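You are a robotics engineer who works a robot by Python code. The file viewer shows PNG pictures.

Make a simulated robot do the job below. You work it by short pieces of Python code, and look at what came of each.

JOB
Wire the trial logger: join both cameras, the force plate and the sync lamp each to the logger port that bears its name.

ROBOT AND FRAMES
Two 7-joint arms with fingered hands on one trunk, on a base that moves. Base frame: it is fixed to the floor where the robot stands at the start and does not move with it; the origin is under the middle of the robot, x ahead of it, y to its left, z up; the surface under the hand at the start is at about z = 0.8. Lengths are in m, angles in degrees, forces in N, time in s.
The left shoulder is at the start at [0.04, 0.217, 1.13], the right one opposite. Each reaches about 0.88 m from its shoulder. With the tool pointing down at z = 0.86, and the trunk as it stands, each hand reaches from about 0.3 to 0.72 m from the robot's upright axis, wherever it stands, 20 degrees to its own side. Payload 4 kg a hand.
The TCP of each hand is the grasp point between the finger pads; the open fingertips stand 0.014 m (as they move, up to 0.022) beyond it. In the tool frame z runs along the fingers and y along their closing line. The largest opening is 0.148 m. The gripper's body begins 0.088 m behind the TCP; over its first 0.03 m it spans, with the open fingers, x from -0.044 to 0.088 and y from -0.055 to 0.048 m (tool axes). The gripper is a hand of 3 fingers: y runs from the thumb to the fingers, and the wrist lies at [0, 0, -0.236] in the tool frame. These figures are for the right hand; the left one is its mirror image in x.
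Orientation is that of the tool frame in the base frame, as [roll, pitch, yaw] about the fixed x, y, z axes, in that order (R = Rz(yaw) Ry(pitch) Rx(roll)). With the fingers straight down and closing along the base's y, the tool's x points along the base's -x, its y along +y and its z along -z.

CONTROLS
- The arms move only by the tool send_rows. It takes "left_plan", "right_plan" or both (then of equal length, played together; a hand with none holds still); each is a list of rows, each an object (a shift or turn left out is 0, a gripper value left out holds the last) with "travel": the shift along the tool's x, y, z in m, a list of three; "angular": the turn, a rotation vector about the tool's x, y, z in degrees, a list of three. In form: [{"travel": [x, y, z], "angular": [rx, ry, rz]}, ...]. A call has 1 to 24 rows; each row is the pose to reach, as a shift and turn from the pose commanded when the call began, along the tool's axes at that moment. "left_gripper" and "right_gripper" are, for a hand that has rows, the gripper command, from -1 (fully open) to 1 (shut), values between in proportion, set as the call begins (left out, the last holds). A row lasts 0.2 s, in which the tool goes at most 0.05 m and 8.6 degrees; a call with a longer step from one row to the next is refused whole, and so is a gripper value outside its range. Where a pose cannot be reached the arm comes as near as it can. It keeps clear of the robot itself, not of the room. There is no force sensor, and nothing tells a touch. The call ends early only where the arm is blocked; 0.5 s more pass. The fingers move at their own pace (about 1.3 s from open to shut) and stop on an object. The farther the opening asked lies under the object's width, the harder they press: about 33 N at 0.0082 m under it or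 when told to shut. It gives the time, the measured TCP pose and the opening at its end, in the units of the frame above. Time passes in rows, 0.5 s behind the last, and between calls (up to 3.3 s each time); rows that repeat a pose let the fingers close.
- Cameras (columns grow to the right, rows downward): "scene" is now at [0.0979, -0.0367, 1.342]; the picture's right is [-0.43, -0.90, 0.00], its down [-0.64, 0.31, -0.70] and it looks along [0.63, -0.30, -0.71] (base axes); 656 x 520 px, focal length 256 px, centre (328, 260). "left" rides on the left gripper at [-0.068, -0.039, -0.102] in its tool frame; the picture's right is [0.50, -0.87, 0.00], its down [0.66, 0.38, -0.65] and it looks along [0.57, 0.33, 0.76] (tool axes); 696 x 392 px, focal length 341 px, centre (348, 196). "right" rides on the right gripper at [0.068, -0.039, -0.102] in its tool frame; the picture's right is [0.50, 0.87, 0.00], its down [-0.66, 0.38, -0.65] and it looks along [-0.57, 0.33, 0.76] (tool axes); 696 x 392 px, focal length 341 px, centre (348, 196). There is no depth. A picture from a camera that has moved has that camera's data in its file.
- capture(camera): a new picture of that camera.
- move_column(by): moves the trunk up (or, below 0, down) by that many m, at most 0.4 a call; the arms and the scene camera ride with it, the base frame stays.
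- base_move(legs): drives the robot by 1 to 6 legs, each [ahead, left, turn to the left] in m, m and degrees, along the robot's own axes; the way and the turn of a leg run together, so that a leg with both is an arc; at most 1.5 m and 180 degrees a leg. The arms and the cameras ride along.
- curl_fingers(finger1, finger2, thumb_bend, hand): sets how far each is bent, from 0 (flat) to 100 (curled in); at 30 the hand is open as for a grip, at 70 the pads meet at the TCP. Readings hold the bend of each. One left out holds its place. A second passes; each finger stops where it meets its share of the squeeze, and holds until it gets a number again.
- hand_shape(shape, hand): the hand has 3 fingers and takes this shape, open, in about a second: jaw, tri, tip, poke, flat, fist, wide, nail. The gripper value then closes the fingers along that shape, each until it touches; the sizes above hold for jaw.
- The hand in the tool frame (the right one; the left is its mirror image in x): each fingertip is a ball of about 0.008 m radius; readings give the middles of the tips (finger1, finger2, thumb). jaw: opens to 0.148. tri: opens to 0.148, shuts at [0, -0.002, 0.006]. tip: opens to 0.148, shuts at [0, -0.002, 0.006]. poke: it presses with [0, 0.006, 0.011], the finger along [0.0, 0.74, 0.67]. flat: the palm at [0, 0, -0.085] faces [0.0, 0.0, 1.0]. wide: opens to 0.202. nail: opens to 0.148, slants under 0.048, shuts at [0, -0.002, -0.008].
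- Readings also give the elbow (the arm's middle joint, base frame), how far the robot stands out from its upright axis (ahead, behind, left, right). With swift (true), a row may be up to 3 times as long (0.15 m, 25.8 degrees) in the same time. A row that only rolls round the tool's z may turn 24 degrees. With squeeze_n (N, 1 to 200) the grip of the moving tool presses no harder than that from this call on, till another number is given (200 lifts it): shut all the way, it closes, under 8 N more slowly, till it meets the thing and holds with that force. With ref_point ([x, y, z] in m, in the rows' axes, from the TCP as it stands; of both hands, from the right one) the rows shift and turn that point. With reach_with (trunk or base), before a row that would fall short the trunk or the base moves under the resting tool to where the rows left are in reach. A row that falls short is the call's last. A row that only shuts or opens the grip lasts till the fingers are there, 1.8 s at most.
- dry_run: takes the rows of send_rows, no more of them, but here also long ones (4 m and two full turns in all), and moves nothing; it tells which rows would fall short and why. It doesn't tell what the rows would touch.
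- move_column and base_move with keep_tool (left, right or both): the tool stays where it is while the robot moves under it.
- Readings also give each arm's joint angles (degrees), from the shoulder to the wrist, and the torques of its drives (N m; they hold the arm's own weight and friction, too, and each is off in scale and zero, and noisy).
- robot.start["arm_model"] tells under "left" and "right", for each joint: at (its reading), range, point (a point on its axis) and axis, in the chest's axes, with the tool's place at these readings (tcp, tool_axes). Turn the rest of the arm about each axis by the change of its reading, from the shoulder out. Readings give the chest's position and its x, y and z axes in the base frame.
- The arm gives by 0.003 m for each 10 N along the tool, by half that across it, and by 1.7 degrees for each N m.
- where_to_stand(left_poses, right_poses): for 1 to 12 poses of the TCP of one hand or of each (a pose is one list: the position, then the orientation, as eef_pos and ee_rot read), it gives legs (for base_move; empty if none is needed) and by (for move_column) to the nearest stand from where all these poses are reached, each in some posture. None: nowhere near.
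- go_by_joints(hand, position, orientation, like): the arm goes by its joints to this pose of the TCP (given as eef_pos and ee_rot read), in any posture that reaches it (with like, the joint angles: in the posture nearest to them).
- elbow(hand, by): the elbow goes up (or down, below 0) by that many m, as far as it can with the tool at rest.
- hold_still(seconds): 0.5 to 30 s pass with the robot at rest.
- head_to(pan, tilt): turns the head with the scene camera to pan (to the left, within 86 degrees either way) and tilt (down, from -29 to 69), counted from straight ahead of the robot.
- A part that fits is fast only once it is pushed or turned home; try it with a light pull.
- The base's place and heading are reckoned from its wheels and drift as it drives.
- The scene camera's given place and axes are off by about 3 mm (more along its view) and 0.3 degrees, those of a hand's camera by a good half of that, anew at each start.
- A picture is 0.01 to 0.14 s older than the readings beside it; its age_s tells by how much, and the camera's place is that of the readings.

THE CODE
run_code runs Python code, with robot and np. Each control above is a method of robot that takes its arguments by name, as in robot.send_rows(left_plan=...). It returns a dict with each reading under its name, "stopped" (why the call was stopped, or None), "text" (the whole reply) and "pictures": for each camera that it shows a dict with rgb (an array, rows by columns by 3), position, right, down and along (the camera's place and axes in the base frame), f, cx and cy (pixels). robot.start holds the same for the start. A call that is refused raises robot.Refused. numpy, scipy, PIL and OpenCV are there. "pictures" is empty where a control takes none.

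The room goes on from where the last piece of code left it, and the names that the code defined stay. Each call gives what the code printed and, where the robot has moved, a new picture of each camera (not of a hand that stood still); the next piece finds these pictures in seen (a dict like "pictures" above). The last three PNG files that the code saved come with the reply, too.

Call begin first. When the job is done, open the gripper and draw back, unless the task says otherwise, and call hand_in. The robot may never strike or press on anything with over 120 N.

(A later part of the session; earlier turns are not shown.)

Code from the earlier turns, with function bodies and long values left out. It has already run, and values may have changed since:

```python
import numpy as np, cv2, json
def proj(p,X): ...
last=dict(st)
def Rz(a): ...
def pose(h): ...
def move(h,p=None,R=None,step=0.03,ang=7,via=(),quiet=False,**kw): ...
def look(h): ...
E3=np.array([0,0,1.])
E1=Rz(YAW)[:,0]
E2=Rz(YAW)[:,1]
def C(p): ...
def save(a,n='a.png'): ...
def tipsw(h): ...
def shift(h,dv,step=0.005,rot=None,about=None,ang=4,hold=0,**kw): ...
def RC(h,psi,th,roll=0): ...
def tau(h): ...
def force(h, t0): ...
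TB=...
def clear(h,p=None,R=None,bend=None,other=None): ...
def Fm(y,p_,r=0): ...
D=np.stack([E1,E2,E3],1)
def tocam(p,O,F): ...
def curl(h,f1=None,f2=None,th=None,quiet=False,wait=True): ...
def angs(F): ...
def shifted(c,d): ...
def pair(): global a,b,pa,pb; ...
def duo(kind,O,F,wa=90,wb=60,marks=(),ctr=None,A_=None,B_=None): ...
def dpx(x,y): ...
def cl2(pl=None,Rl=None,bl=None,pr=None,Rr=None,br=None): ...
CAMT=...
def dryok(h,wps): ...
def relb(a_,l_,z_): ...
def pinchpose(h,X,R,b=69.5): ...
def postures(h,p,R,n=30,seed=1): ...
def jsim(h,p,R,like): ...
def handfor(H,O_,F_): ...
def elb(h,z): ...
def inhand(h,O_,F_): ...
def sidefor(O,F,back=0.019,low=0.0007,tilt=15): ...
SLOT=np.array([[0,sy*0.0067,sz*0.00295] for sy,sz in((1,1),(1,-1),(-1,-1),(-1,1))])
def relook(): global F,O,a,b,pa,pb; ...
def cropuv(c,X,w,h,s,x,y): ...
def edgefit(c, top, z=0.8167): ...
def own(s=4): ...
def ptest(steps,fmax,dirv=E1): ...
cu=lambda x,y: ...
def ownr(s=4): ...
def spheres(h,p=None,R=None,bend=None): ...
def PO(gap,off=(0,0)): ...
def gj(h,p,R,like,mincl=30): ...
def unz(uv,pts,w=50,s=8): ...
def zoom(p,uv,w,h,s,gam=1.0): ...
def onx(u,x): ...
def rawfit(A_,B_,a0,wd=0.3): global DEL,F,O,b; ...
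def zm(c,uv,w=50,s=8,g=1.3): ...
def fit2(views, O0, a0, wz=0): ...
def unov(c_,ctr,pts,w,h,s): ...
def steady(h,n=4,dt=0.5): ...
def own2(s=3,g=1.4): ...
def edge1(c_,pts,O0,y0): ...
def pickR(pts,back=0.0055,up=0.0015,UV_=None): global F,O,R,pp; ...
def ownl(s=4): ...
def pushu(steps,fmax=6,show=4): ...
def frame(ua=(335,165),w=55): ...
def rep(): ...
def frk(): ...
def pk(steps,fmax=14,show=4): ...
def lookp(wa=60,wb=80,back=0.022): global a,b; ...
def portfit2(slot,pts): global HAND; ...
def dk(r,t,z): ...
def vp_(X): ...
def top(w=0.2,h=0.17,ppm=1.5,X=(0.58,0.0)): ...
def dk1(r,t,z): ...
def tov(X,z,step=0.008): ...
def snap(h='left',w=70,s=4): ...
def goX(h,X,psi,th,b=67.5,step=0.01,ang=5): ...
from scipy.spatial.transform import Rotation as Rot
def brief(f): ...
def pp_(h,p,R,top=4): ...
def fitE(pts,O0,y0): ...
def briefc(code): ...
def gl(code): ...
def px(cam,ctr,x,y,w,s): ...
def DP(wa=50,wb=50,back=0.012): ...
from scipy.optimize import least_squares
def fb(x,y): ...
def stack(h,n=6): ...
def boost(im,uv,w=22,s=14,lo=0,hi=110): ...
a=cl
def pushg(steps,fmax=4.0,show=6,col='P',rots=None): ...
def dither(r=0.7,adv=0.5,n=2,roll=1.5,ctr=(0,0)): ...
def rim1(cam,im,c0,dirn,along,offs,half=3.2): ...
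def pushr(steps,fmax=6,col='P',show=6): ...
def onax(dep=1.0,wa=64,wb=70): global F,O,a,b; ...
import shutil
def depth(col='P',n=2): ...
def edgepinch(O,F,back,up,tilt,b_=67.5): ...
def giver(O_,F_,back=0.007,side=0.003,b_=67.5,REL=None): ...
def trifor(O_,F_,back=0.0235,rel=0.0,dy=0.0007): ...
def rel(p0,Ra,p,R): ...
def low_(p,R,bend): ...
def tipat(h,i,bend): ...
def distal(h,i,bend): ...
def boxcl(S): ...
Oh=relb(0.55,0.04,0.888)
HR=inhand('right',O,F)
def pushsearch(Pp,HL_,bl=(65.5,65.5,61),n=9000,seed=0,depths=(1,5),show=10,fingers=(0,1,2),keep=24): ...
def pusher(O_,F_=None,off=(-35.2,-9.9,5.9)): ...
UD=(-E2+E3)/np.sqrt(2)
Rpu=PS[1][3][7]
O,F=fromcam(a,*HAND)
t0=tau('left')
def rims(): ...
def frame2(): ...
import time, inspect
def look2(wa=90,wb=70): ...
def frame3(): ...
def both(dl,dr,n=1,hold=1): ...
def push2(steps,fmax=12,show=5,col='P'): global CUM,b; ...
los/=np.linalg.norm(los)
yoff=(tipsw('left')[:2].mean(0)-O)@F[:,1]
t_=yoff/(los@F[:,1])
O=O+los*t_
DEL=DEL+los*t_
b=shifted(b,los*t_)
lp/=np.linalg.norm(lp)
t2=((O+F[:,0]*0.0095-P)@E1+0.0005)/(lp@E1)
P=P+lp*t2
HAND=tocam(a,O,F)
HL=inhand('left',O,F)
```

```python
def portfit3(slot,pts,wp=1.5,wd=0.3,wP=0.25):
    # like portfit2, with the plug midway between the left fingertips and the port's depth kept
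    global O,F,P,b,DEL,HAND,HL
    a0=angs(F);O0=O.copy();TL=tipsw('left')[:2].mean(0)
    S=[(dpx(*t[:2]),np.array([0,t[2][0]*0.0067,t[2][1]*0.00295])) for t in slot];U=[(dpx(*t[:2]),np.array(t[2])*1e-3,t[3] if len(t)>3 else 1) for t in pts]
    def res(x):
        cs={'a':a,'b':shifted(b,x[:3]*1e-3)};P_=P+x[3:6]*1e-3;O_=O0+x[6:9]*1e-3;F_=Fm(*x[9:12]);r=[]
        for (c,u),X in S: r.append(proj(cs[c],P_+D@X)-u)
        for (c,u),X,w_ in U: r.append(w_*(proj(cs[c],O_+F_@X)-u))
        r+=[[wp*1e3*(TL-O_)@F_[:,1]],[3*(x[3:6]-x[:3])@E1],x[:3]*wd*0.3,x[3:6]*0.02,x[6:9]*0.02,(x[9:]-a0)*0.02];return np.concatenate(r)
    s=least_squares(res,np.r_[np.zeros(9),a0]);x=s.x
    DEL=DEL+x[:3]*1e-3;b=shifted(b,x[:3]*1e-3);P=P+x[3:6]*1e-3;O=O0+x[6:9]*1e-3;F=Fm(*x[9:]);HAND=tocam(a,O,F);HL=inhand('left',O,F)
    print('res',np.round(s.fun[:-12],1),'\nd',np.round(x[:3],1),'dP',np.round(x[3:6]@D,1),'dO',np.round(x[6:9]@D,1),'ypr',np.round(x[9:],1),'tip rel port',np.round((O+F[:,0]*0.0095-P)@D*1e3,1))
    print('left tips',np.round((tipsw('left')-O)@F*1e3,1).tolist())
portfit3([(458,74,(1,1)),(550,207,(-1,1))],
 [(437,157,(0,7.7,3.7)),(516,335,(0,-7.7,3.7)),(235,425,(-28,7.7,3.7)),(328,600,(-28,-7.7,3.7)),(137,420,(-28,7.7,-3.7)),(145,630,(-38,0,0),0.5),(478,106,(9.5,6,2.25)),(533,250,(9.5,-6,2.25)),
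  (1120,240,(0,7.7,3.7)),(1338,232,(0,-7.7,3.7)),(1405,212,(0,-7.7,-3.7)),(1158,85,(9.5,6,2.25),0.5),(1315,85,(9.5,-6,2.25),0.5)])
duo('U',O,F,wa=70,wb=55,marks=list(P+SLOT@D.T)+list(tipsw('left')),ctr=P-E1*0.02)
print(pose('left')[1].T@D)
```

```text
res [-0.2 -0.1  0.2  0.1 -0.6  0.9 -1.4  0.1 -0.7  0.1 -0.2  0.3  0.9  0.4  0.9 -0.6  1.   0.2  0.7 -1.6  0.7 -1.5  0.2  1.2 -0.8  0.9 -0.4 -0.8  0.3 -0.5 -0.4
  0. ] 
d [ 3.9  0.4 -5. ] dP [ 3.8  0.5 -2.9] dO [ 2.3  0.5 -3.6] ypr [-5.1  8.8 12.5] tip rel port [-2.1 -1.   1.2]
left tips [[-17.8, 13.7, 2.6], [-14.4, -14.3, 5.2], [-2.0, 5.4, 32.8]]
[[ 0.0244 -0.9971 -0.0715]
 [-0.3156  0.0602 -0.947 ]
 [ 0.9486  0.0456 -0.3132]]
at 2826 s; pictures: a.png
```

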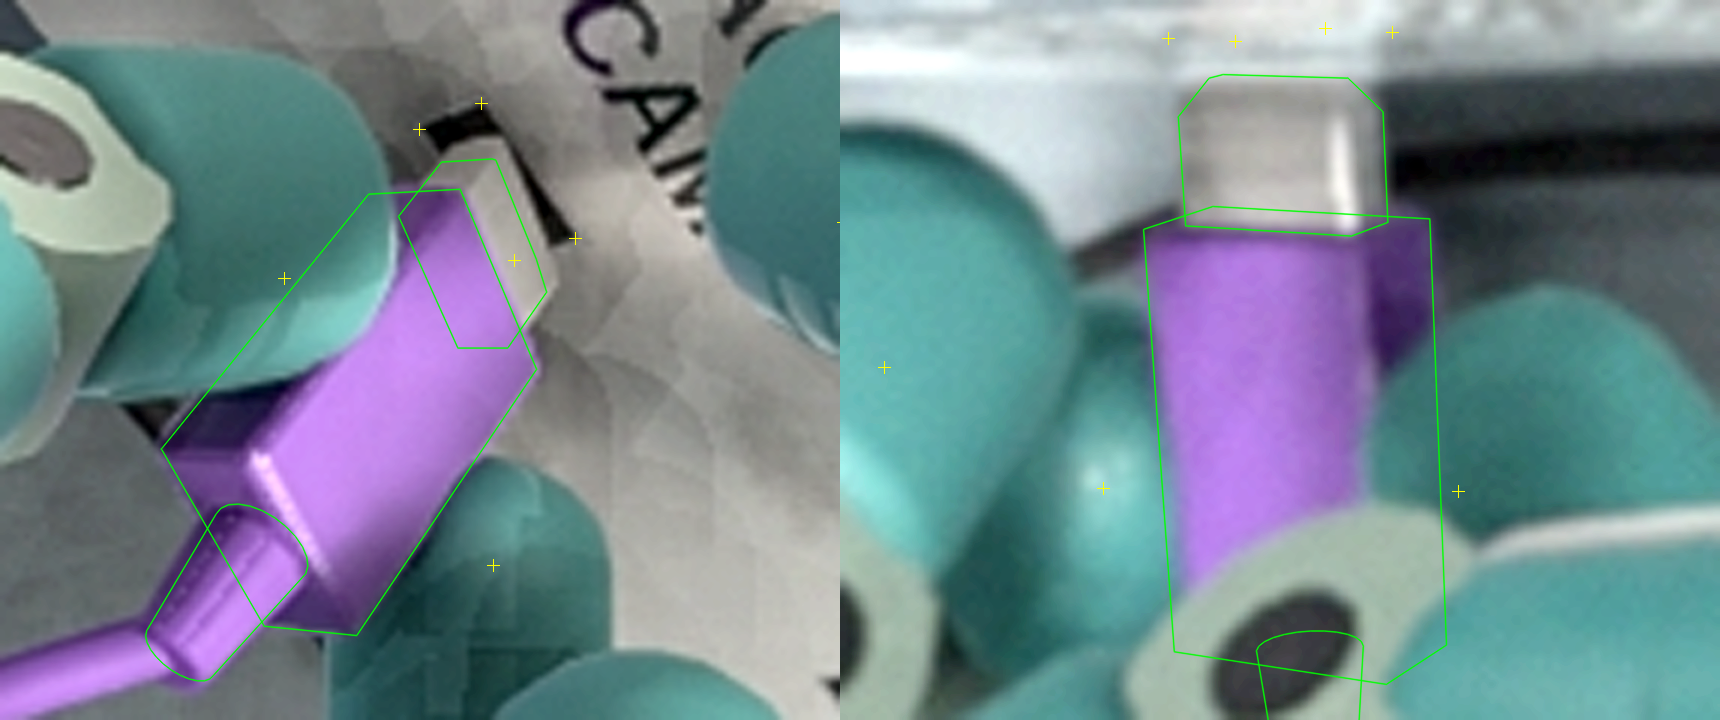

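```python
d_=np.array([3.9,0.4,-5.0])*1e-3
DEL=DEL-d_; b=shifted(b,-d_); P=P-D@np.array([3.8,0.5,-2.9])*1e-3; O=O-D@np.array([2.3,0.5,-3.6])*1e-3
pts_=[(460,187,(0,7.7,3.7)),(540,367,(0,-7.7,3.7)),(258,457,(-28,7.7,3.7)),(352,630,(-28,-7.7,3.7)),(160,450,(-28,7.7,-3.7)),(168,660,(-38,0,0),0.5),(501,137,(9.5,6,2.25)),(556,280,(9.5,-6,2.25)),
  (1145,240,(0,7.7,3.7)),(1363,232,(0,-7.7,3.7)),(1430,212,(0,-7.7,-3.7)),(1183,85,(9.5,6,2.25),0.5),(1340,85,(9.5,-6,2.25),0.5),(1185,590,(-23,7.7,3.7),0.5)]
portfit3([(481,104,(1,1)),(574,238,(-1,1))],pts_,wp=0.2,wd=3)
duo('U',O,F,wa=70,wb=55,marks=list(P+SLOT@D.T)+list(tipsw('left')),ctr=P-E1*0.02)
```

```text
res [-0.3 -0.3  0.3  0.3 -0.3  0.3 -1.4  0.1 -0.5 -0.3 -0.1  1.4  0.3  0.5  0.7 -0.   1.1 -0.5  0.7 -1.5  1.1 -1.8  0.2  1.2 -1.   1.2 -0.1 -0.7  0.5 -0.3 -0.9
 -1.2 -0.5  0. ] 
d [ 1.1 -0.  -0.3] dP [ 1.1  1.8 -1.2] dO [-0.5  2.2 -1.5] ypr [-5.4  7.5 13.1] tip rel port [-2.2 -0.7  1.3]
left tips [[-15.4, 11.6, 0.1], [-11.7, -16.3, 2.9], [-0.1, 3.7, 30.6]]
at 2826 s; pictures: a.png
```

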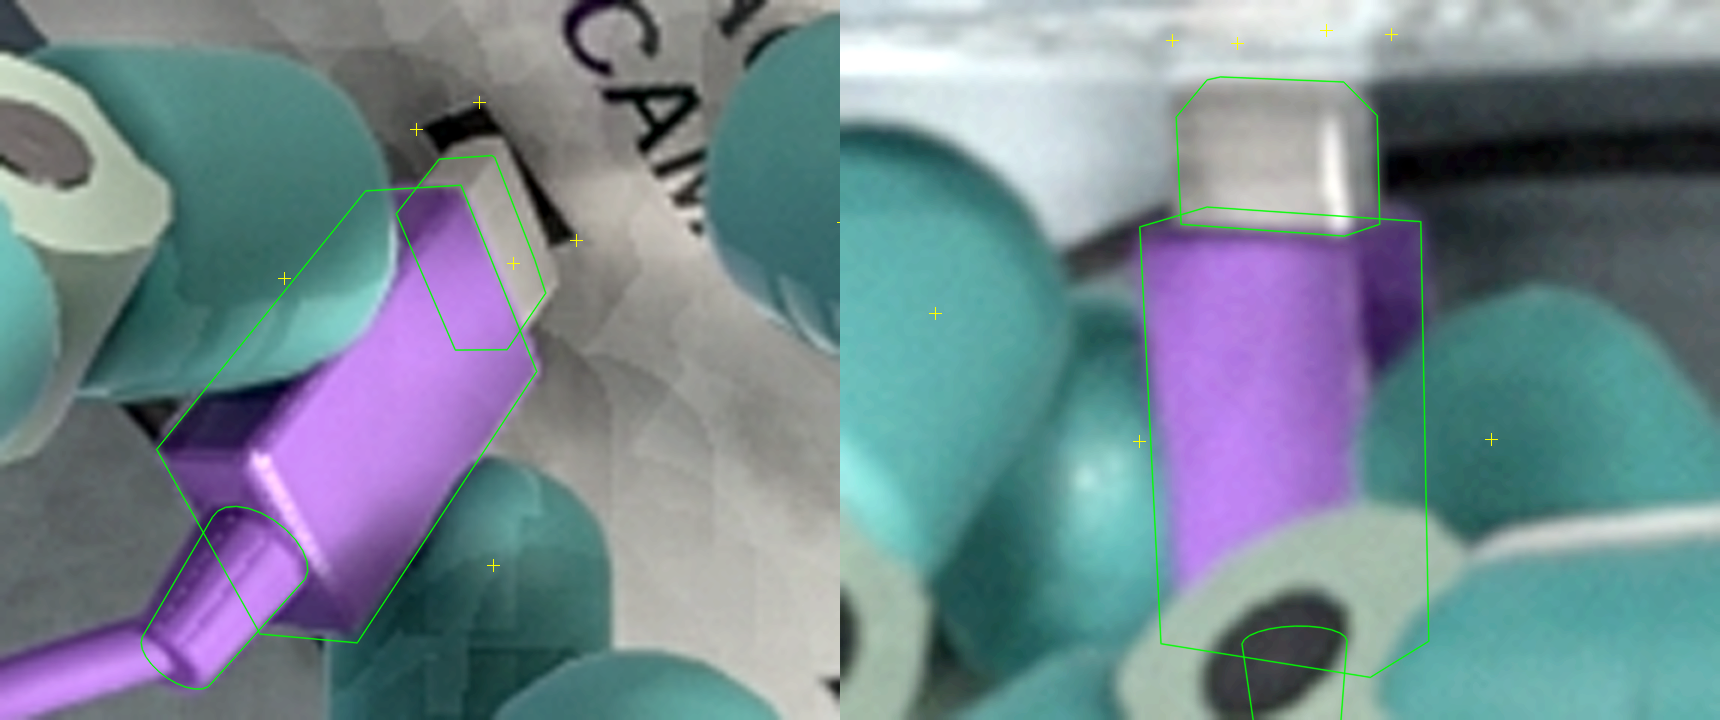

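```python
Fg=Fm(0,3.5,0)
Og=P-E1*0.0035-Fg[:,0]*0.0095
pl,Rl=handfor(HL,Og,Fg)
print(pl,pose('left')[0],(Rl.T@D))
T_=np.array(last['left_fingertips'])@Rl.T+pl
print(np.round((T_-P)@D*1e3,1))
pr=pose('right')[0]
for dd in [(0,0,0),(0,-7,7),(3,-14,14),(0,-14,20)]: print(dd,cl2(pl=pl,Rl=Rl,pr=pr+D@np.array(dd)*1e-3,Rr=Rpu))
Og2=P+E1*0.001-Fg[:,0]*0.0095
pl2,Rl2=handfor(HL,Og2,Fg)
pp2,_=pusher(Og2,Fg,off=(-35,-9.5,0.5))
print(cl2(pl=pl2,Rl=Rl2,pr=pp2,Rr=Rpu))
S=spheres('left',pl2,Rl2);T=spheres('right',pp2,Rpu);T[:,:3]+=DEL
dm=np.linalg.norm(S[:36,None,:3]-T[None,:36,:3],axis=2)*1e3
print(np.round(dm[12:24,12:24],0))
print('knuckle in left tool',np.round((T[12:24,:3]-pl2)@Rl2*1e3))
```

```text
[ 0.67   -0.1138  0.8494] [ 0.6704 -0.1146  0.8484] [[ 0.0994 -0.9843  0.1459]
 [-0.386  -0.1733 -0.9061]
 [ 0.9171  0.0337 -0.3972]]
[[-28.3  11.6  -1.5]
 [-24.9 -16.3   1.6]
 [-15.    3.7  30. ]]
(0, 0, 0) (np.float64(-6.1), 13, 15)
(0, -7, 7) (np.float64(-2.7), 13, 16)
(3, -14, 14) (np.float64(3.9), 14, 18)
(0, -14, 20) (np.float64(5.5), 36, 15)
(np.float64(-12.2), 12, 14)
[[28. 16.  9. 16. 24. 32. 41. 49. 54. 59. 64. 69.]
 [31. 19.  9. 12. 18. 25. 32. 40. 45. 49. 54. 59.]
 [39. 28. 21. 20. 20. 23. 28. 35. 38. 42. 46. 50.]
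 [49. 40. 33. 31. 28. 28. 30. 33. 35. 38. 41. 44.]
 [56. 47. 40. 37. 32. 29. 29. 30. 31. 32. 34. 37.]
 [63. 54. 47. 43. 37. 33. 30. 30. 29. 29. 30. 31.]
 [70. 61. 54. 50. 43. 38. 34. 31. 29. 27. 26. 27.]
 [78. 69. 62. 57. 50. 44. 39. 35. 31. 28. 26. 25.]
 [82. 73. 66. 61. 54. 47. 41. 36. 32. 28. 25. 23.]
 [86. 77. 70. 64. 57. 50. 44. 38. 34. 30. 26. 22.]
 [91. 82. 74. 68. 61. 54. 47. 41. 36. 32. 27. 23.]
 [95. 86. 78. 72. 65. 58. 51. 44. 39. 34. 30. 25.]]
knuckle in left tool [[ 53.  -0. -81.]
 [ 42.   6. -75.]
 [ 32.  13. -70.]
 [ 22.  20. -65.]
 [ 19.  21. -57.]
 [ 15.  22. -50.]
 [ 11.  23. -42.]
 [  7.  24. -35.]
 [  7.  22. -30.]
 [  6.  21. -24.]
 [  5.  20. -19.]
 [  5.  19. -14.]]
at 2826 s; pictures: none, as the robot has not moved
```

```python
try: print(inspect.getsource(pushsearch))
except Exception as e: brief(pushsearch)
print(TB)
```

```text
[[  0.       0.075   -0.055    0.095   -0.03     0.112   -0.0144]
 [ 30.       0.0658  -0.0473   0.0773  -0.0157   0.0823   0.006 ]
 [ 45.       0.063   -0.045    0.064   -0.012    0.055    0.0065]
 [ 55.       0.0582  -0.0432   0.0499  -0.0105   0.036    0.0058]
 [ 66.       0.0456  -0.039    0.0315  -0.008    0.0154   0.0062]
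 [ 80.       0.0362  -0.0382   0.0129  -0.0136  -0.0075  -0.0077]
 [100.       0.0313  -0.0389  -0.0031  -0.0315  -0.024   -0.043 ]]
at 2826 s; pictures: none, as the robot has not moved
```

```python
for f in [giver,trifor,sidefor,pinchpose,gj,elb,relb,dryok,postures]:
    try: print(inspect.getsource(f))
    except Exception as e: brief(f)
print('HR',HR[0]*1e3,'\n',HR[1])
print('Oh',Oh)
Fh=Fm(-72,-5,0)
pl,Rl=handfor(HL,Oh,Fh); pr,Rr=handfor(HR,Oh,Fh)
print(Rl.T@Fh,Rr.T@Fh)
for dx in (0,2,4,6,8):
    S=spheres('left',pl,Rl);T=spheres('right',pr+Fh[:,0]*dx*1e-3,Rr,(66,66,20))
    dm=np.linalg.norm(S[:,None,:3]-T[None,:,:3],axis=2)-S[:,None,3]-T[None,:,3]
    print(dx,np.round(dm.min()*1e3,1),np.unravel_index(dm.argmin(),dm.shape),np.round((T[[11,23],:3]-Oh)@Fh*1e3,1).tolist())
print(np.round((T[:24,:3]-Oh)@Fh*1e3))
```

```text
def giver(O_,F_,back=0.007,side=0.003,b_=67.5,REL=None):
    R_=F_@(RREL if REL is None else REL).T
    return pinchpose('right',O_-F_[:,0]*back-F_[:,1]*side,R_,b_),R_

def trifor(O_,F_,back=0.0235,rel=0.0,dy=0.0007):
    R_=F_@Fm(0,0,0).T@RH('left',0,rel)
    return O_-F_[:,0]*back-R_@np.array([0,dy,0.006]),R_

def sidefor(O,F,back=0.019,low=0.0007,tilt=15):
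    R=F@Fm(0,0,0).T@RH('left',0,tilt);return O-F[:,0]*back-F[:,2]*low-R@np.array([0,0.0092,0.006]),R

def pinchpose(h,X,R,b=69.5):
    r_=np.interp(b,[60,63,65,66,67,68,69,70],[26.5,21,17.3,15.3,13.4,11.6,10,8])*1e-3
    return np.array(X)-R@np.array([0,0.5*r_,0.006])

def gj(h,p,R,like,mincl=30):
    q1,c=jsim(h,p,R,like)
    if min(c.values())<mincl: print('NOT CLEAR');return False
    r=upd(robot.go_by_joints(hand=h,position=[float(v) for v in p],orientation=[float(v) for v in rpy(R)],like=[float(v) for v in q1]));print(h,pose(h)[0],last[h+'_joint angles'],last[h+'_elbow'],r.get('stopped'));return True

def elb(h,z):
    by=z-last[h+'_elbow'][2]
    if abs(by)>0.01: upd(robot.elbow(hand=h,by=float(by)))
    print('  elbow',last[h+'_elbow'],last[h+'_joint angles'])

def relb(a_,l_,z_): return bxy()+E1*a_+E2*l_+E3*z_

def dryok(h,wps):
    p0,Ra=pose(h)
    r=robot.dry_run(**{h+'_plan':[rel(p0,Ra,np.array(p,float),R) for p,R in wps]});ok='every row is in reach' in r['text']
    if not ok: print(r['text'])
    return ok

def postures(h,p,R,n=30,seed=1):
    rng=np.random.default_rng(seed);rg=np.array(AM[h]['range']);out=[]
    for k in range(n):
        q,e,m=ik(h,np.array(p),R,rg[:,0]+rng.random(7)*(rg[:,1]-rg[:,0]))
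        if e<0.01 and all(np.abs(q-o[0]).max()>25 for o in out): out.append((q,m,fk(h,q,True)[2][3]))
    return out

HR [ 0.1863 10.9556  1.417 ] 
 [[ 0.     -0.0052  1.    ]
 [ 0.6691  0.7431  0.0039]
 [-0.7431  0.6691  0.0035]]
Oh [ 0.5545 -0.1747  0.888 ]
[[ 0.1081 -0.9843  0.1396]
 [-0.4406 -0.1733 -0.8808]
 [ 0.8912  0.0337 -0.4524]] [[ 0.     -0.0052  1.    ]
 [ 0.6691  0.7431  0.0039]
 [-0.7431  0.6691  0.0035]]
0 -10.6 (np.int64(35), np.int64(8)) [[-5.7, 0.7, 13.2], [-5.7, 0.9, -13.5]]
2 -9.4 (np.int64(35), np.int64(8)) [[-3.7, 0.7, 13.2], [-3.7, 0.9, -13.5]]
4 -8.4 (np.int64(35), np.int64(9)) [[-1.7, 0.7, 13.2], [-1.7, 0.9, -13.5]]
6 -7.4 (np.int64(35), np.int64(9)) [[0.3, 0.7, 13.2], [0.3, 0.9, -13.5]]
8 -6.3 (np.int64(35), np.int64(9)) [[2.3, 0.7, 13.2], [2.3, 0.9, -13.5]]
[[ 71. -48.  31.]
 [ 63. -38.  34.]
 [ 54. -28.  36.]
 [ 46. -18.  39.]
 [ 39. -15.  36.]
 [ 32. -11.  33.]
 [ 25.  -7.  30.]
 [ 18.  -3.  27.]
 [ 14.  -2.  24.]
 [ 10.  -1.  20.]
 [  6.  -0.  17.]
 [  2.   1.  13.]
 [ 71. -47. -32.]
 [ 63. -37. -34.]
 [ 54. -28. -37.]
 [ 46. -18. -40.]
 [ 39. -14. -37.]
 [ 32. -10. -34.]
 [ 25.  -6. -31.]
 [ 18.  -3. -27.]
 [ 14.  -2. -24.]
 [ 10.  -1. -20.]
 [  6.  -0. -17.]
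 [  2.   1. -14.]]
at 2826 s; pictures: none, as the robot has not moved
```

```python
src=inspect.getsource(pushsearch).replace("def pushsearch(","def pushsearch2(").replace("handfor(HL_,O_,D)","handfor(HL_,O_,Fg)").replace("O_+D@np.array([-35.2,-9.9,5.9])*1e-3","O_+Fg@np.array(POFF)*1e-3").replace("min(occ*1000,3)*0.7+min(inv,0)*0.05","min(occ*1000,3)*0.1+min(inv,0)*0.01")
exec(src)
POFF=[-35,-9.8,1.0]
Fg=Fm(-1,3.5,2)
t_=time.time()
PS2=pushsearch2(P,HL,depths=(1,3),n=7000,keep=20,show=14)
print(time.time()-t_)
```

```text
6.3 f1 other 3.9 box 3.8 desk 27 side 0.01 along 0.80 occ 9 [97. 68.  0.] z [ 0.01  0.38 -0.93] y [-0.49 -0.8  -0.33] [318. 110.] [ 0.43 -0.41  0.8 ]
5.2 f0 other 3.7 box 3.9 desk 27 side 0.02 along 0.79 occ -6 [68.  0. 97.] z [ 0.01  0.37 -0.93] y [-0.52  0.8   0.31] [306. 212.] [-0.44 -0.77  0.47]
4.7 f1 other 3.1 box 8.7 desk 18 side 0.07 along 1.00 occ -2 [97. 45. 60.] z [ 0.92  0.38 -0.07] y [-0.13  0.14 -0.98] [339. 196.] [-0.45 -0.86  0.25]
4.4 f2 other 3.1 box 3.9 desk 27 side 0.04 along 0.80 occ -3 [ 4. 97. 67.] z [ 0.07  0.36 -0.93] y [1.   0.02 0.08] [409. 175.] [-0.52  0.11  0.85]
2.1 f1 other 0.8 box 0.7 desk 27 side 0.09 along 0.87 occ 8 [94. 52.  0.] z [ 0.41  0.38 -0.83] y [-0.53 -0.64 -0.56] [317. 163.] [ 0.18 -0.54  0.82]
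2.0 f1 other 0.3 box 1.2 desk 15 side 0.07 along 0.85 occ 9 [56. 68.  0.] z [ 0.12  0.41 -0.91] y [-0.55 -0.73 -0.4 ] [311. 107.] [ 0.32 -0.51  0.8 ]
-0.3 f0 other -2.3 box -1.2 desk 23 side 0.04 along 0.84 occ 3 [68.  9. 57.] z [ 0.08  0.16 -0.98] y [-0.46  0.88  0.1 ] [310. 213.] [-0.52 -0.62  0.59]
-0.7 f0 other -3.1 box -2.9 desk 27 side 0.02 along 0.85 occ 3 [45. 42.  0.] z [ 0.54  0.08 -0.84] y [-0.44  0.87 -0.2 ] [401. 138.] [-0.55 -0.58  0.6 ]
-0.9 f1 other -1.9 box -0.9 desk 10 side 0.09 along 0.79 occ 11 [60. 68. 97.] z [ 0.01  0.61 -0.79] y [-0.58 -0.64 -0.5 ] [308. 110.] [ 0.42 -0.67  0.62]
-2.2 f0 other -3.6 box -3.8 desk 27 side 0.05 along 0.92 occ -3 [60. 97. 60.] z [ 0.4   0.43 -0.81] y [-0.42  0.87  0.25] [349. 173.] [-0.62 -0.73  0.3 ]
-3.4 f0 other 1.2 box 0.7 desk 21 side 0.34 along 0.80 occ -4 [56.  0. 67.] z [ 0.28  0.56 -0.78] y [-0.16  0.83  0.54] [378. 184.] [-0.62 -0.75  0.24]
-3.7 f0 other -4.9 box -6.0 desk 27 side 0.03 along 0.87 occ 3 [63. 61. 60.] z [ 0.24  0.16 -0.96] y [-0.51  0.86  0.01] [324. 189.] [-0.53 -0.63  0.57]
-7.1 f0 other -0.1 box 14.1 desk 5 side 0.50 along 0.87 occ -6 [56. 24. 76.] z [ 0.69  0.66 -0.3 ] y [-0.69  0.72 -0.01] [361.  98.] [-0.53 -0.85 -0.05]
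-7.3 f1 other -10.2 box -10.5 desk 12 side 0.00 along 0.98 occ 8 [18. 68.  3.] z [ 0.43  0.46 -0.78] y [-0.45 -0.64 -0.63] [321.  99.] [-0.01 -0.58  0.82]
21.7866268157959
at 2826 s; pictures: none, as the robot has not moved
```

```python
def thumbsearch(Pp,HL_,Fg,bl=(65.5,65.5,61),n=3000,seed=0,dep=1.2,show=10,keep=14,bt=65.0):
    rng=np.random.default_rng(seed)
    O_=Pp-E1*(9.5-dep)*1e-3
    pl,Rl=handfor(HL_,O_,Fg); SL_=spheres('left',pl,Rl,bl); T=O_+Fg@np.array(POFF)*1e-3
    c_,M_=CAMT['right']; tg=O_+Fg@np.array([-26,-5,3.7])*1e-3
    sh=relb(0.04,-0.217,1.13)
    def ev(x):
        R=Rot.from_rotvec(x[:3]).as_matrix(); bd=np.r_[np.clip(x[3:5],0,97),bt]
        o=[0,1]; o.sort(key=lambda j:bd[j])
        if bd[o[1]]>69.5: bd[o[0]]=min(bd[o[0]],60)
        p=T-R@tipat('right',2,bt); S=spheres('right',p,R,bd)
        d=np.linalg.norm(S[:,None,:3]-SL_[None,:,:3],axis=2)-S[:,None,3]-SL_[None,:,3]
        d[32:36]+=np.array([0.003,0.004,0.005,0.006])[:,None]
        worst=d.min(); cb=boxcl(S); cd=(S[:,2]-S[:,3]).min()-0.801
        dirn=R[:,1]@D; cp=p+R@c_; SS=np.vstack([S[:33],SL_[:37]]); v=tg-cp; L=np.linalg.norm(v); v/=L
        t=np.clip((SS[:,:3]-cp)@v,0,L); occ=(np.linalg.norm(SS[:,:3]-cp-np.outer(t,v),axis=1)-SS[:,3]).min()
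        reach=np.linalg.norm(p-R[:,2]*0.236-sh)
        side=abs(R[:,0]@Fg@np.array([0.975,0.2,-0.02]))
        return min(worst,cb,cd-0.005,0.008)*1000+12*dirn[0]-8*side+min(occ*1000,2)*0.4-max(reach-0.61,0)*300,worst,cb,cd,side,dirn,p,R,bd,occ,reach,-v@D
    res=[]
    for k in range(n):
        z=np.array([0.2,0.36,-0.9])+rng.normal(size=3)*0.3; z=D@z/np.linalg.norm(z)
        y=D@(np.array([1,0,0])+rng.normal(size=3)*0.3); y-=z*(y@z); y/=np.linalg.norm(y)
        x=np.r_[Rot.from_matrix(np.stack([np.cross(y,z),y,z],1)).as_rotvec(),rng.choice([0,30,55,68,85,97],2)]
        res.append((ev(x)[0],x))
    res.sort(key=lambda t:-t[0]); out=[]
    for s,x in res[:keep]:
        for it in range(300):
            x2=x+rng.normal(size=5)*np.r_[[0.04]*3,[5]*2]; s2=ev(x2)[0]
            if s2>s: s,x=s2,x2
        out.append((s,x,ev(x)))
    out.sort(key=lambda t:-t[0])
    for s,x,e in out[:show]:
        print('%.1f other %.1f box %.1f desk %.0f side %.2f occ %.0f reach %.3f'%(s,e[1]*1e3,e[2]*1e3,e[3]*1e3,e[4],e[9]*1e3,e[10]),np.round(e[8]),'z',np.round(e[7][:,2]@D,2),'y',np.round(e[5],2),'cam',np.round(e[11],2))
    return out
TS=thumbsearch(P,HL,Fg,show=14)
for k in (0,1,2):
    e=TS[k][2]
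    print([(np.round(q).tolist(),round(m),np.round(el,2).tolist()) for q,m,el in postures('right',e[6],e[7],n=20)])
```

```text
8.0 other -3.8 box 10.7 desk 27 side 0.01 occ 1 reach 0.610 [22. 97. 65.] z [ 0.28  0.29 -0.91] y [0.94 0.1  0.32] cam [-0.56  0.2   0.81]
8.0 other -1.2 box 4.9 desk 7 side 0.37 occ 2 reach 0.609 [97. 52. 65.] z [ 0.19  0.56 -0.8 ] y [ 0.96 -0.28  0.03] cam [-0.28 -0.05  0.96]
7.9 other -3.6 box 10.3 desk 27 side 0.00 occ 1 reach 0.611 [33. 97. 65.] z [ 0.28  0.29 -0.91] y [0.94 0.1  0.32] cam [-0.56  0.2   0.81]
7.9 other -3.4 box 10.0 desk 27 side 0.02 occ 1 reach 0.611 [28. 97. 65.] z [ 0.28  0.3  -0.91] y [0.95 0.08 0.32] cam [-0.55  0.2   0.81]
7.9 other -0.6 box 3.5 desk 5 side 0.37 occ -0 reach 0.610 [97. 50. 65.] z [ 0.2   0.54 -0.82] y [ 0.96 -0.28  0.05] cam [-0.29 -0.03  0.96]
7.9 other -1.3 box 5.4 desk 13 side 0.37 occ 2 reach 0.610 [97. 58. 65.] z [ 0.19  0.56 -0.8 ] y [ 0.96 -0.28  0.04] cam [-0.29 -0.05  0.96]
7.9 other -3.7 box 10.0 desk 27 side 0.02 occ 1 reach 0.610 [30. 97. 65.] z [ 0.28  0.3  -0.91] y [0.94 0.08 0.32] cam [-0.55  0.2   0.81]
7.7 other -3.4 box 11.0 desk 27 side 0.04 occ 0 reach 0.609 [ 4. 97. 65.] z [ 0.28  0.31 -0.91] y [0.95 0.06 0.31] cam [-0.54  0.19  0.82]
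7.7 other -3.6 box 2.7 desk 27 side 0.02 occ 0 reach 0.610 [49. 92. 65.] z [ 0.28  0.31 -0.91] y [0.94 0.08 0.32] cam [-0.55  0.19  0.82]
7.4 other -2.5 box 0.0 desk 27 side 0.11 occ -2 reach 0.610 [28. 87. 65.] z [ 0.26  0.36 -0.9 ] y [ 0.96 -0.02  0.27] cam [-0.49  0.16  0.86]
7.4 other -2.8 box 11.7 desk 27 side 0.10 occ -1 reach 0.610 [ 1. 97. 65.] z [ 0.26  0.35 -0.9 ] y [ 0.96 -0.01  0.28] cam [-0.49  0.17  0.85]
7.3 other -0.1 box 0.5 desk 11 side 0.32 occ -4 reach 0.610 [ 0. 50. 65.] z [ 0.21  0.47 -0.85] y [ 0.97 -0.23  0.12] cam [-0.34  0.06  0.94]
7.3 other -4.6 box -4.3 desk 27 side 0.04 occ 2 reach 0.609 [32. 58. 65.] z [ 0.29  0.29 -0.91] y [0.94 0.07 0.32] cam [-0.55  0.21  0.81]
7.0 other -5.0 box -4.7 desk 27 side 0.01 occ 3 reach 0.609 [ 3. 59. 65.] z [ 0.3   0.27 -0.92] y [0.94 0.1  0.33] cam [-0.57  0.22  0.8 ]
[([77.0, -3.0, -77.0, 51.0, 91.0, -80.0, 67.0], 20, [0.39, -0.37, 1.07]), ([87.0, -3.0, -102.0, 51.0, -106.0, 64.0, -151.0], 20, [0.39, -0.37, 1.12]), ([58.0, -23.0, -9.0, 51.0, 150.0, 109.0, 161.0], 0, [0.34, -0.27, 0.99])]
[([70.0, 3.0, -67.0, 51.0, 100.0, -73.0, 75.0], 26, [0.38, -0.41, 1.03]), ([79.0, 5.0, -90.0, 51.0, -94.0, 58.0, -141.0], 28, [0.39, -0.42, 1.07]), ([57.0, -23.0, 11.0, 51.0, 155.0, 108.0, 172.0], 0, [0.34, -0.28, 0.98])]
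[([76.0, -4.0, -75.0, 50.0, 90.0, -82.0, 66.0], 19, [0.38, -0.37, 1.06]), ([87.0, -3.0, -102.0, 50.0, -106.0, 64.0, -152.0], 20, [0.39, -0.37, 1.12]), ([58.0, -23.0, -9.0, 50.0, 150.0, 109.0, 160.0], 0, [0.34, -0.27, 0.99])]
at 2826 s; pictures: none, as the robot has not moved
```

```python
def rightrel(phi):
    # right tool axes in plug frame: x along plug z, z horizontal at phi (deg) from the plug's -x toward +y
    z=np.array([-np.cos(np.radians(phi)),np.sin(np.radians(phi)),0]); x=np.array([0,0,1.]); return np.stack([x,np.cross(z,x),z],1)
print(np.round(rightrel(42),2), np.round(HR[1].T,2))
Fh=Fm(-72,-3,0)
pl,Rl=handfor(HL,Oh,Fh); S=spheres('left',pl,Rl)
out=[]
for phi in range(30,125,10):
    for x_ in (-3,-5,-7):
        for y_ in (-4,-2,0,2,4):
            Rr=Fh@rightrel(phi); pr=pinchpose('right',Oh+Fh@np.array([x_,y_,0])*1e-3,Rr,67.5)
            m=1
            for bb in (64.5,67.5):
                T=spheres('right',pr,Rr,(bb,bb,15))
                rs=np.r_[np.tile(np.r_[[0.0105]*8,0.0095,0.009,0.0085,0.008],3),S[36:,3]]
                dm=np.linalg.norm(S[:,None,:3]-T[None,:,:3],axis=2)-rs[:,None]-rs[None,:]
                if dm.min()<m: m=dm.min();ij=np.unravel_index(dm.argmin(),dm.shape)
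            out.append((round(m*1e3,1),phi,x_,y_,int(ij[0]),int(ij[1])))
out.sort(reverse=True)
for o in out[:25]: print(o)
```

```text
[[ 0.    0.67 -0.74]
 [ 0.    0.74  0.67]
 [ 1.   -0.    0.  ]] [[ 0.    0.67 -0.74]
 [-0.01  0.74  0.67]
 [ 1.    0.    0.  ]]
(np.float64(0.4), 110, -3, -4, 35, 10)
(np.float64(0.1), 120, -3, -4, 23, 10)
(np.float64(-0.1), 100, -3, -4, 35, 10)
(np.float64(-0.1), 100, -5, -4, 23, 11)
(np.float64(-0.4), 120, -5, -2, 35, 10)
(np.float64(-0.4), 110, -5, -4, 23, 10)
(np.float64(-0.5), 120, -7, -2, 23, 10)
(np.float64(-0.5), 110, -7, -2, 35, 10)
(np.float64(-0.7), 120, -3, -2, 35, 10)
(np.float64(-0.7), 90, -3, -4, 35, 10)
(np.float64(-0.7), 90, -5, -4, 35, 10)
(np.float64(-0.8), 120, -5, -4, 23, 10)
(np.float64(-0.8), 90, -7, -4, 23, 11)
(np.float64(-0.9), 110, -5, -2, 35, 10)
(np.float64(-0.9), 100, -7, -4, 23, 11)
(np.float64(-1.1), 120, -7, 0, 35, 10)
(np.float64(-1.1), 110, -3, -2, 35, 10)
(np.float64(-1.1), 100, -7, -2, 35, 10)
(np.float64(-1.2), 80, -3, -4, 35, 10)
(np.float64(-1.3), 110, -7, -4, 23, 10)
(np.float64(-1.3), 80, -5, -4, 35, 10)
(np.float64(-1.4), 100, -5, -2, 35, 10)
(np.float64(-1.4), 80, -7, -4, 35, 9)
(np.float64(-1.5), 100, -3, -2, 35, 10)
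(np.float64(-1.6), 120, -7, -4, 23, 10)
at 2826 s; pictures: none, as the robot has not moved
```

```python
p_,R_=pose('right')
wp=[p_+UD*0.02-E1*0.003,p_+UD*0.06-E1*0.01-E2*0.02,p_+UD*0.09-E1*0.05-E2*0.09]
for w_ in wp: print(clear('right',w_,R_),cl2(pr=w_,Rr=R_))
move('right',wp[2],R_,via=[(wp[0],R_),(wp[1],R_)],step=0.012)
curl('right',62,62,20)
print(last['right_elbow'],last['left_elbow'],last['left_joint angles'])
```

```text
{'desk': 56, 'L1': 19, 'other': 10} (np.float64(4.4), 36, 15)
{'desk': 85, 'L1': 34, 'other': 48} (np.float64(41.9), 36, 19)
{'desk': 106, 'L1': 79, 'other': 121} (np.float64(114.3), 36, 22)
right at [ 0.6124 -0.2994  0.9359] err mm [-1.3  0.3  0.7] deg [ 0.1 -0.1  0.1] q [82.9, 42.3, -89.5, 103.6, -126.1, 44.3, 12.4]
bend [62.0, 62.0, 25.0] tips [[19.9, 11.2, 5.9], [-19.8, 10.9, 5.6], [0.2, -99.1, -2.2]]
[0.2909, -0.6321, 1.1063] [0.3888, 0.1547, 1.0072] [68.1, 27.0, -100.1, 101.2, 19.8, -93.4, -54.2]
at 2832 s; pictures: scene, right
```

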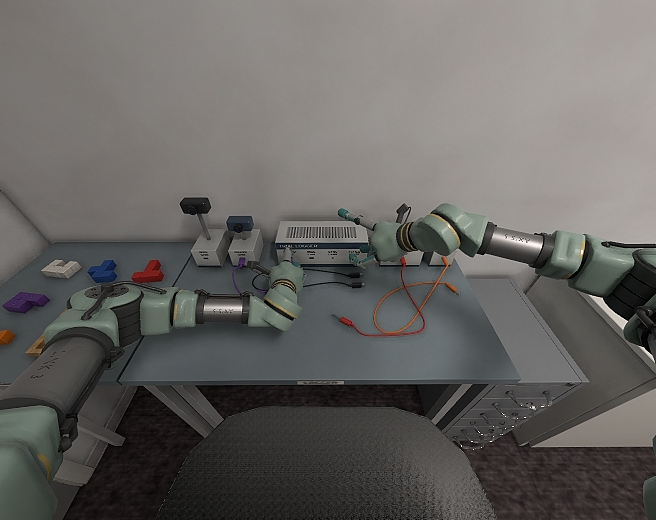

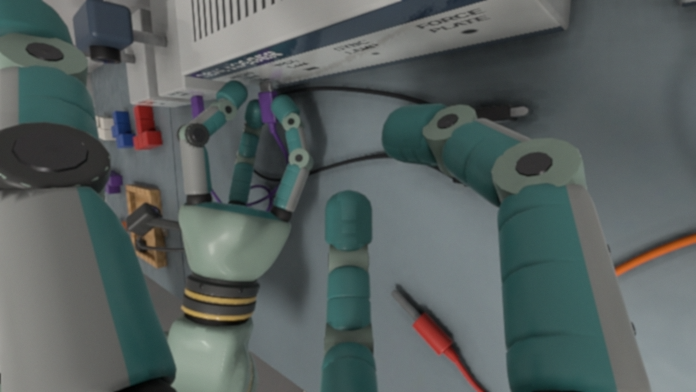

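```python
p_,R0_=pose('left')
def lw(X,yaw,tilt=0,roll=0):
    R_=Rz(yaw)@Rot.from_rotvec(np.radians(tilt)*E2).as_matrix()@Rot.from_rotvec(np.radians(roll)*E1).as_matrix()@R0_
    return np.array(X)-R_@HL[0],R_
Xd=np.array([0.535,-0.175,0.86])
wps=[lw(O-E1*0.022,0),lw(O-E1*0.045+E3*0.01,0),lw(O+(Xd-O)*0.45+E3*0.008,-15),lw(O+(Xd-O)*0.6+E3*0.005,-30),lw(O+(Xd-O)*0.75,-45),lw(O+(Xd-O)*0.9,-60,5),lw(Xd,-80,14,-10)]
for w_ in wps: print(clear('left',*w_))
print(dryok('left',wps))
```

```text
{'desk': 21, 'L1': 28, 'other': 132}
{'desk': 31, 'L1': 51, 'other': 137}
{'desk': 38, 'L1': 72, 'other': 125}
{'desk': 38, 'L1': 95, 'other': 119}
{'desk': 36, 'L1': 113, 'other': 114}
{'desk': 42, 'L1': 127, 'other': 107}
{'desk': 49, 'L1': 89, 'other': 100}
True
at 2832 s; pictures: scene
```

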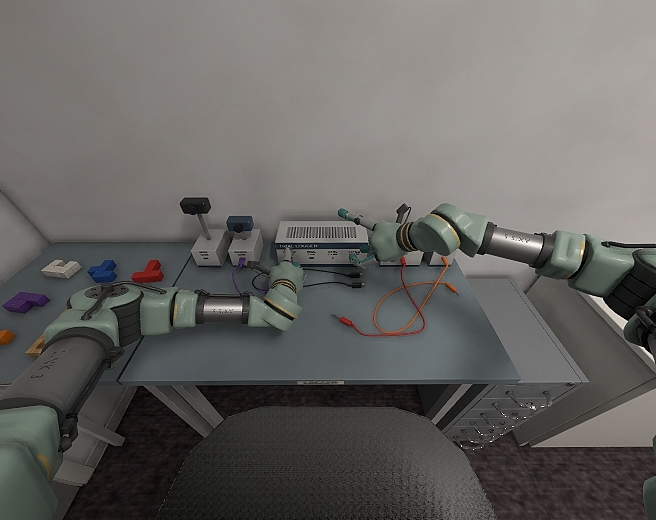

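```python
for i,w_ in enumerate(wps):
    move('left',w_[0],w_[1],step=0.008,ang=3,quiet=True)
    print(i,last['left_elbow'],last['left_bend'],last.get('stopped'))
    if last['left_elbow'][2]<0.96: elb('left',1.02)
print(last['left_joint angles'])
```

```text
0 [0.3827, 0.1616, 1.0003] [66.0, 65.0, 61.0] None
1 [0.3784, 0.1725, 0.9917] [66.0, 65.0, 61.0] None
2 [0.3794, 0.1987, 1.0304] [66.0, 65.0, 61.0] None
3 [0.3673, 0.2342, 1.0495] [66.0, 65.0, 61.0] None
4 [0.3565, 0.2581, 1.0717] [66.0, 65.0, 61.0] None
5 [0.3535, 0.2659, 1.1] [66.0, 65.0, 61.0] None
6 [0.371, 0.2457, 1.1223] [66.0, 65.0, 61.0] None
[88.8, 42.6, -115.1, 98.3, -35.4, 24.9, -77.5]
at 2845 s; pictures: scene, left
```

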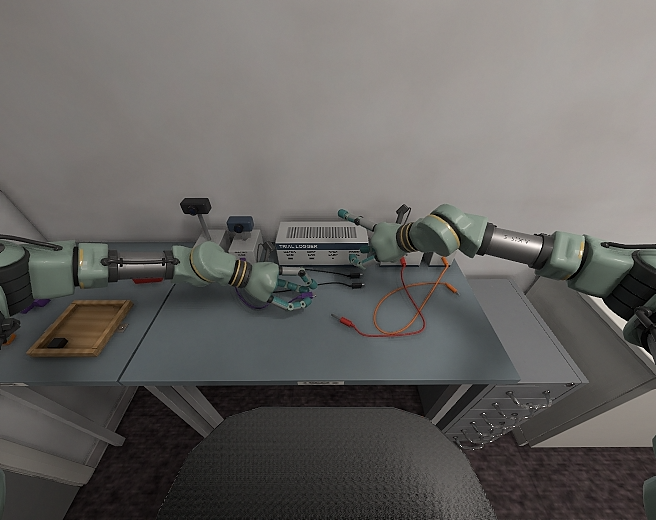

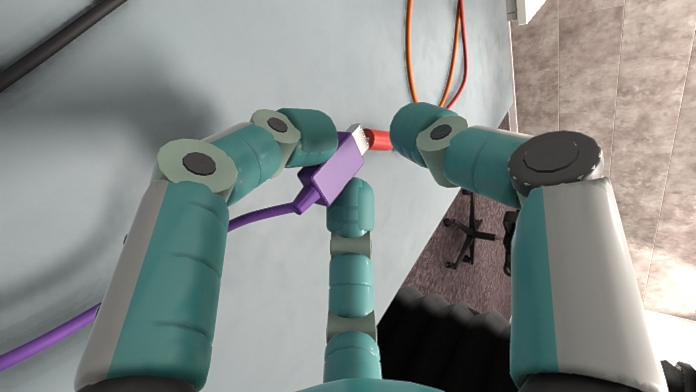

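```python
for tilt in (14,20,26):
    for roll in (-10,-20,-30):
        p_,R_=lw(Xd,-80,tilt,roll)
        S=spheres('left',p_,R_); rs=np.r_[np.tile(np.r_[[0.0105]*8,0.0098,0.0092,0.0086,0.008],3),S[36:,3]]
        lo=(S[:,2]-rs); k=lo.argmin(); Fq=R_@HL[1]
        cs=np.array([[x,y,z] for x in (0,-28) for y in (-7.7,7.7) for z in (-3.7,3.7)]+[[9.5,6,-2.2],[9.5,-6,-2.2]])*1e-3@Fq.T+Xd
        print(tilt,roll,'lowest',k,round((Xd[2]-lo[k])*1e3,1),'plug low',round((Xd[2]-cs[:,2].min())*1e3,1),np.round(angs(Fq)))
```

```text
14 -10 lowest 7 9.2 plug low 3.9 [-84.  -6.   2.]
14 -20 lowest 7 13.4 plug low 4.7 [-82.  -5.  -8.]
14 -30 lowest 7 17.3 plug low 5.8 [-81.  -5. -17.]
20 -10 lowest 7 6.0 plug low 4.2 [-84. -12.   2.]
20 -20 lowest 7 10.1 plug low 4.8 [-83. -11.  -8.]
20 -30 lowest 7 13.8 plug low 5.7 [-81. -11. -18.]
26 -10 lowest 11 3.5 plug low 5.1 [-84. -18.   1.]
26 -20 lowest 7 6.7 plug low 5.7 [-83. -17.  -8.]
26 -30 lowest 7 10.3 plug low 6.5 [-81. -17. -18.]
at 2845 s; pictures: none, as the robot has not moved
```

```python
X1=np.array([0.535,-0.175,0.835]); p_,R_=lw(X1,-82,21,-18)
move('left',p_,R_,step=0.008,ang=3)
t0=tau('left')
for z_ in (0.822,0.817,0.8135):
    X1[2]=z_; p_,R_=lw(X1,-82,21,-18); move('left',p_,R_,step=0.003,quiet=True)
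    print(z_,np.round(force('left',t0),1),clear('left'))
curl('left',64,64); curl('left',61,61); curl('left',56,56)
```

```text
left at [ 0.536  -0.1614  0.8507] err mm [0.6 0.8 1.4] deg [-0.1 -0.3 -0.1] q [92.7, 37.4, -121.3, 93.4, -35.8, 30.5, -71.1]
0.822 [ 0.4 -0.  -0.4] {'desk': 10, 'L1': 58, 'other': 105}
0.817 [ 0.5 -0.2 -0.7] {'desk': 5, 'L1': 58, 'other': 107}
0.8135 [ 0.6 -0.3 -0.6] {'desk': 4, 'L1': 58, 'other': 108}
bend [63.0, 66.0, 61.0] tips [[-18.0, 10.0, 6.2], [13.5, 10.8, 6.4], [-0.1, -24.6, 5.1]]
bend [61.0, 61.0, 61.0] tips [[-21.8, 13.2, 5.9], [21.1, 11.7, 5.5], [-0.1, -24.6, 5.1]]
bend [57.0, 56.0, 61.0] tips [[-27.6, 16.2, 4.3], [29.3, 17.3, 6.5], [-0.1, -24.6, 5.1]]
at 2855 s; pictures: scene, left
```

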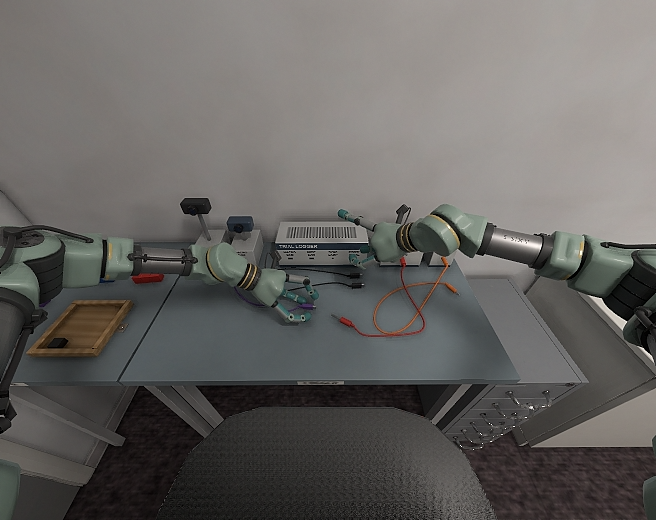

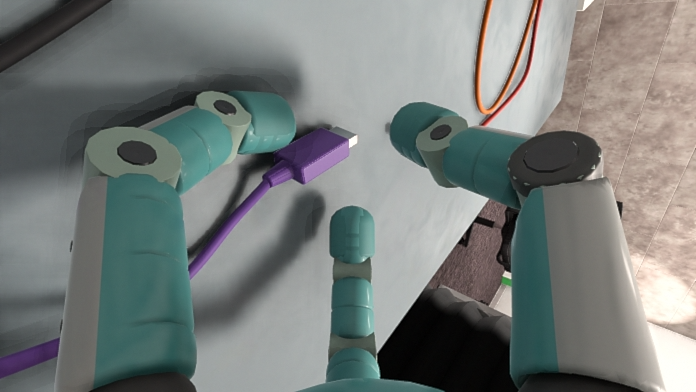

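```python
shift('left',[0,0,0.035],step=0.006)
l1=C(look('left'))
shift('left',[0,0.05,0.03],step=0.015)
l2=C(look('left'))
save(np.hstack([zoom(l1,proj(l1,np.array([0.535,-0.165,0.806])),70,55,6),zoom(l2,proj(l2,np.array([0.535,-0.165,0.806])),70,55,6)]),'a.png')
```

```text
at 2859 s; pictures: scene, left, a.png
```

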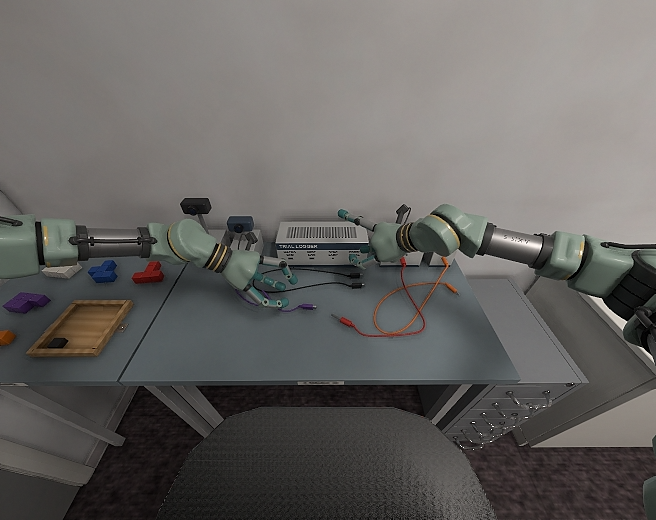

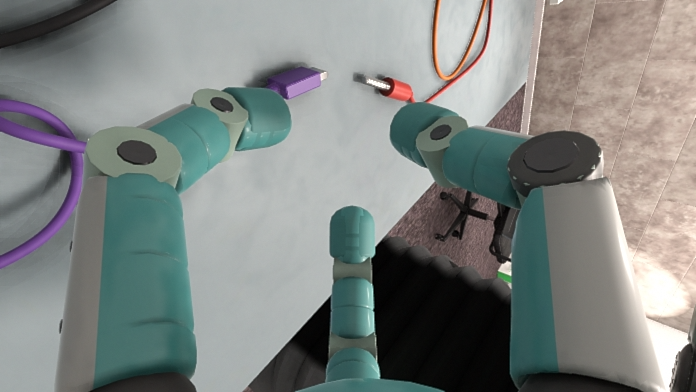

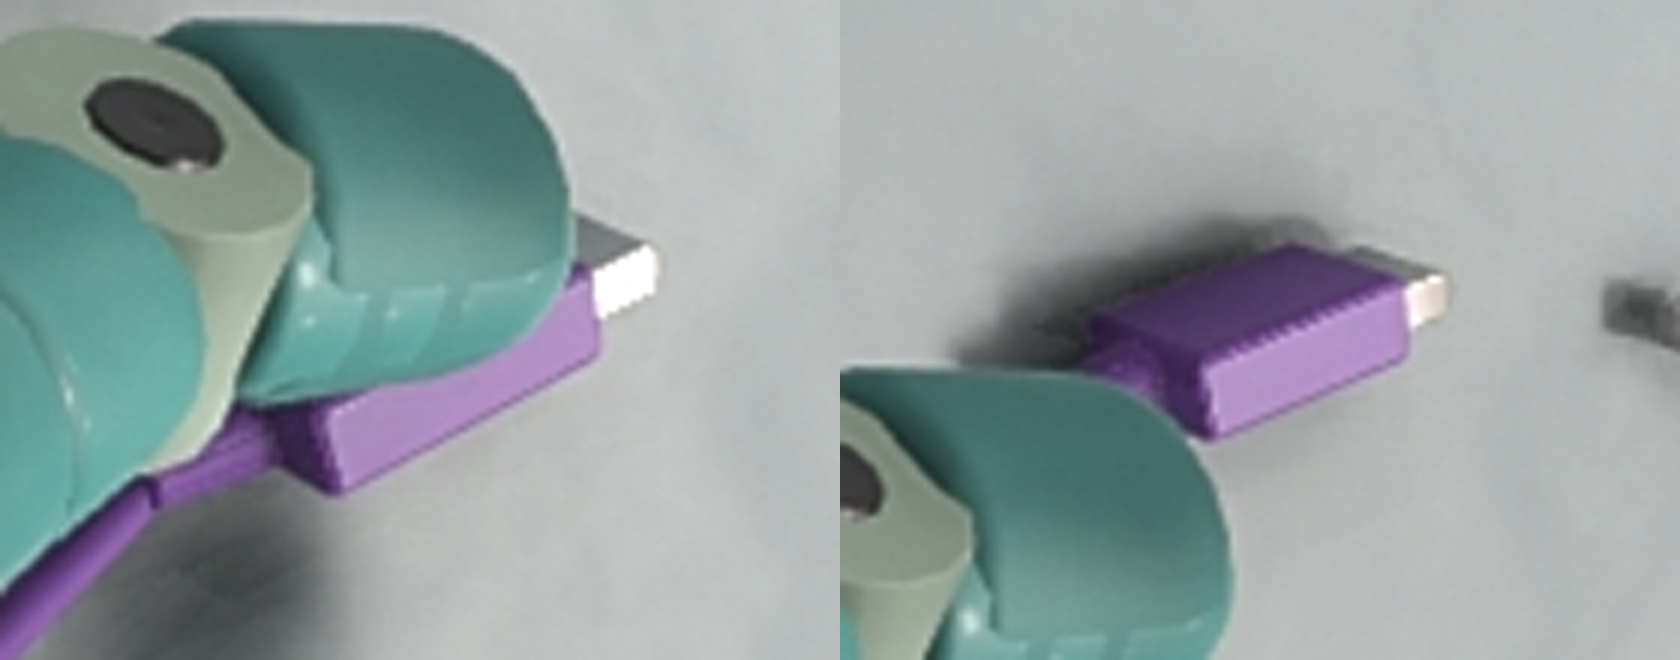

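```python
c0=proj(l2,np.array([0.535,-0.165,0.806]))
def uz(x,y,c0=c0,x0=840,w=70,h=55,s=6): return np.array([int(round(c0[0]))-w+(x-x0)/s,int(round(c0[1]))-h+y/s])
L_=[((1408,280),(0,7.7,-3.7)),((1408,355),(0,7.7,3.7)),((1200,365),(-28,7.7,-3.7)),((1212,440),(-28,7.7,3.7)),((1293,243),(0,-7.7,-3.7)),((1090,322),(-28,-7.7,-3.7))]
def res(x):
    O_=np.array([x[0],x[1],0.8087]);F_=Fm(x[2],0,90)
    return np.concatenate([proj(l2,O_+F_@np.array(X)*1e-3)-uz(*u) for u,X in L_])
s=least_squares(res,[0.535,-0.175,-90]);print(s.x,np.round(s.fun,1))
O=np.array([s.x[0],s.x[1],0.8087]);F=Fm(s.x[2],0,90);yaw=s.x[2]
Rp=RC('right',yaw+180,48)
pp0=pinchpose('right',O-DEL-F[:,0]*0.0085+E3*0.002,Rp,67.5)
print(pp0,clear('right',pp0+E3*0.07,Rp,(62,62,20)),clear('right',pp0,Rp,(64,64,20)))
print(jsim('right',pp0+E3*0.07,Rp,[80,33,-85,97,-93,53,-40]))
```

```text
[  0.5324  -0.1761 -95.9299] [-0.7 -1.6  1.5 -1.6 -1.4 -1.9 -0.3 -1.2  1.3  3.3 -0.   3.2]
[ 0.5347 -0.1742  0.8206] {'desk': 66, 'L1': 109, 'other': -18} {'desk': -3, 'L1': 70, 'other': -9}
target q [ 74.  30. -83.  95. -97.  53. -43.] 0.0 min clear {'desk': 66, 'L1': 55, 'other': -11} elbow z 1.055
(array([ 74.4682,  29.6687, -83.1799,  94.6373, -96.7333,  53.3335, -42.7824]), {'desk': 66, 'L1': 55, 'other': -11})
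at 2859 s; pictures: none, as the robot has not moved
```

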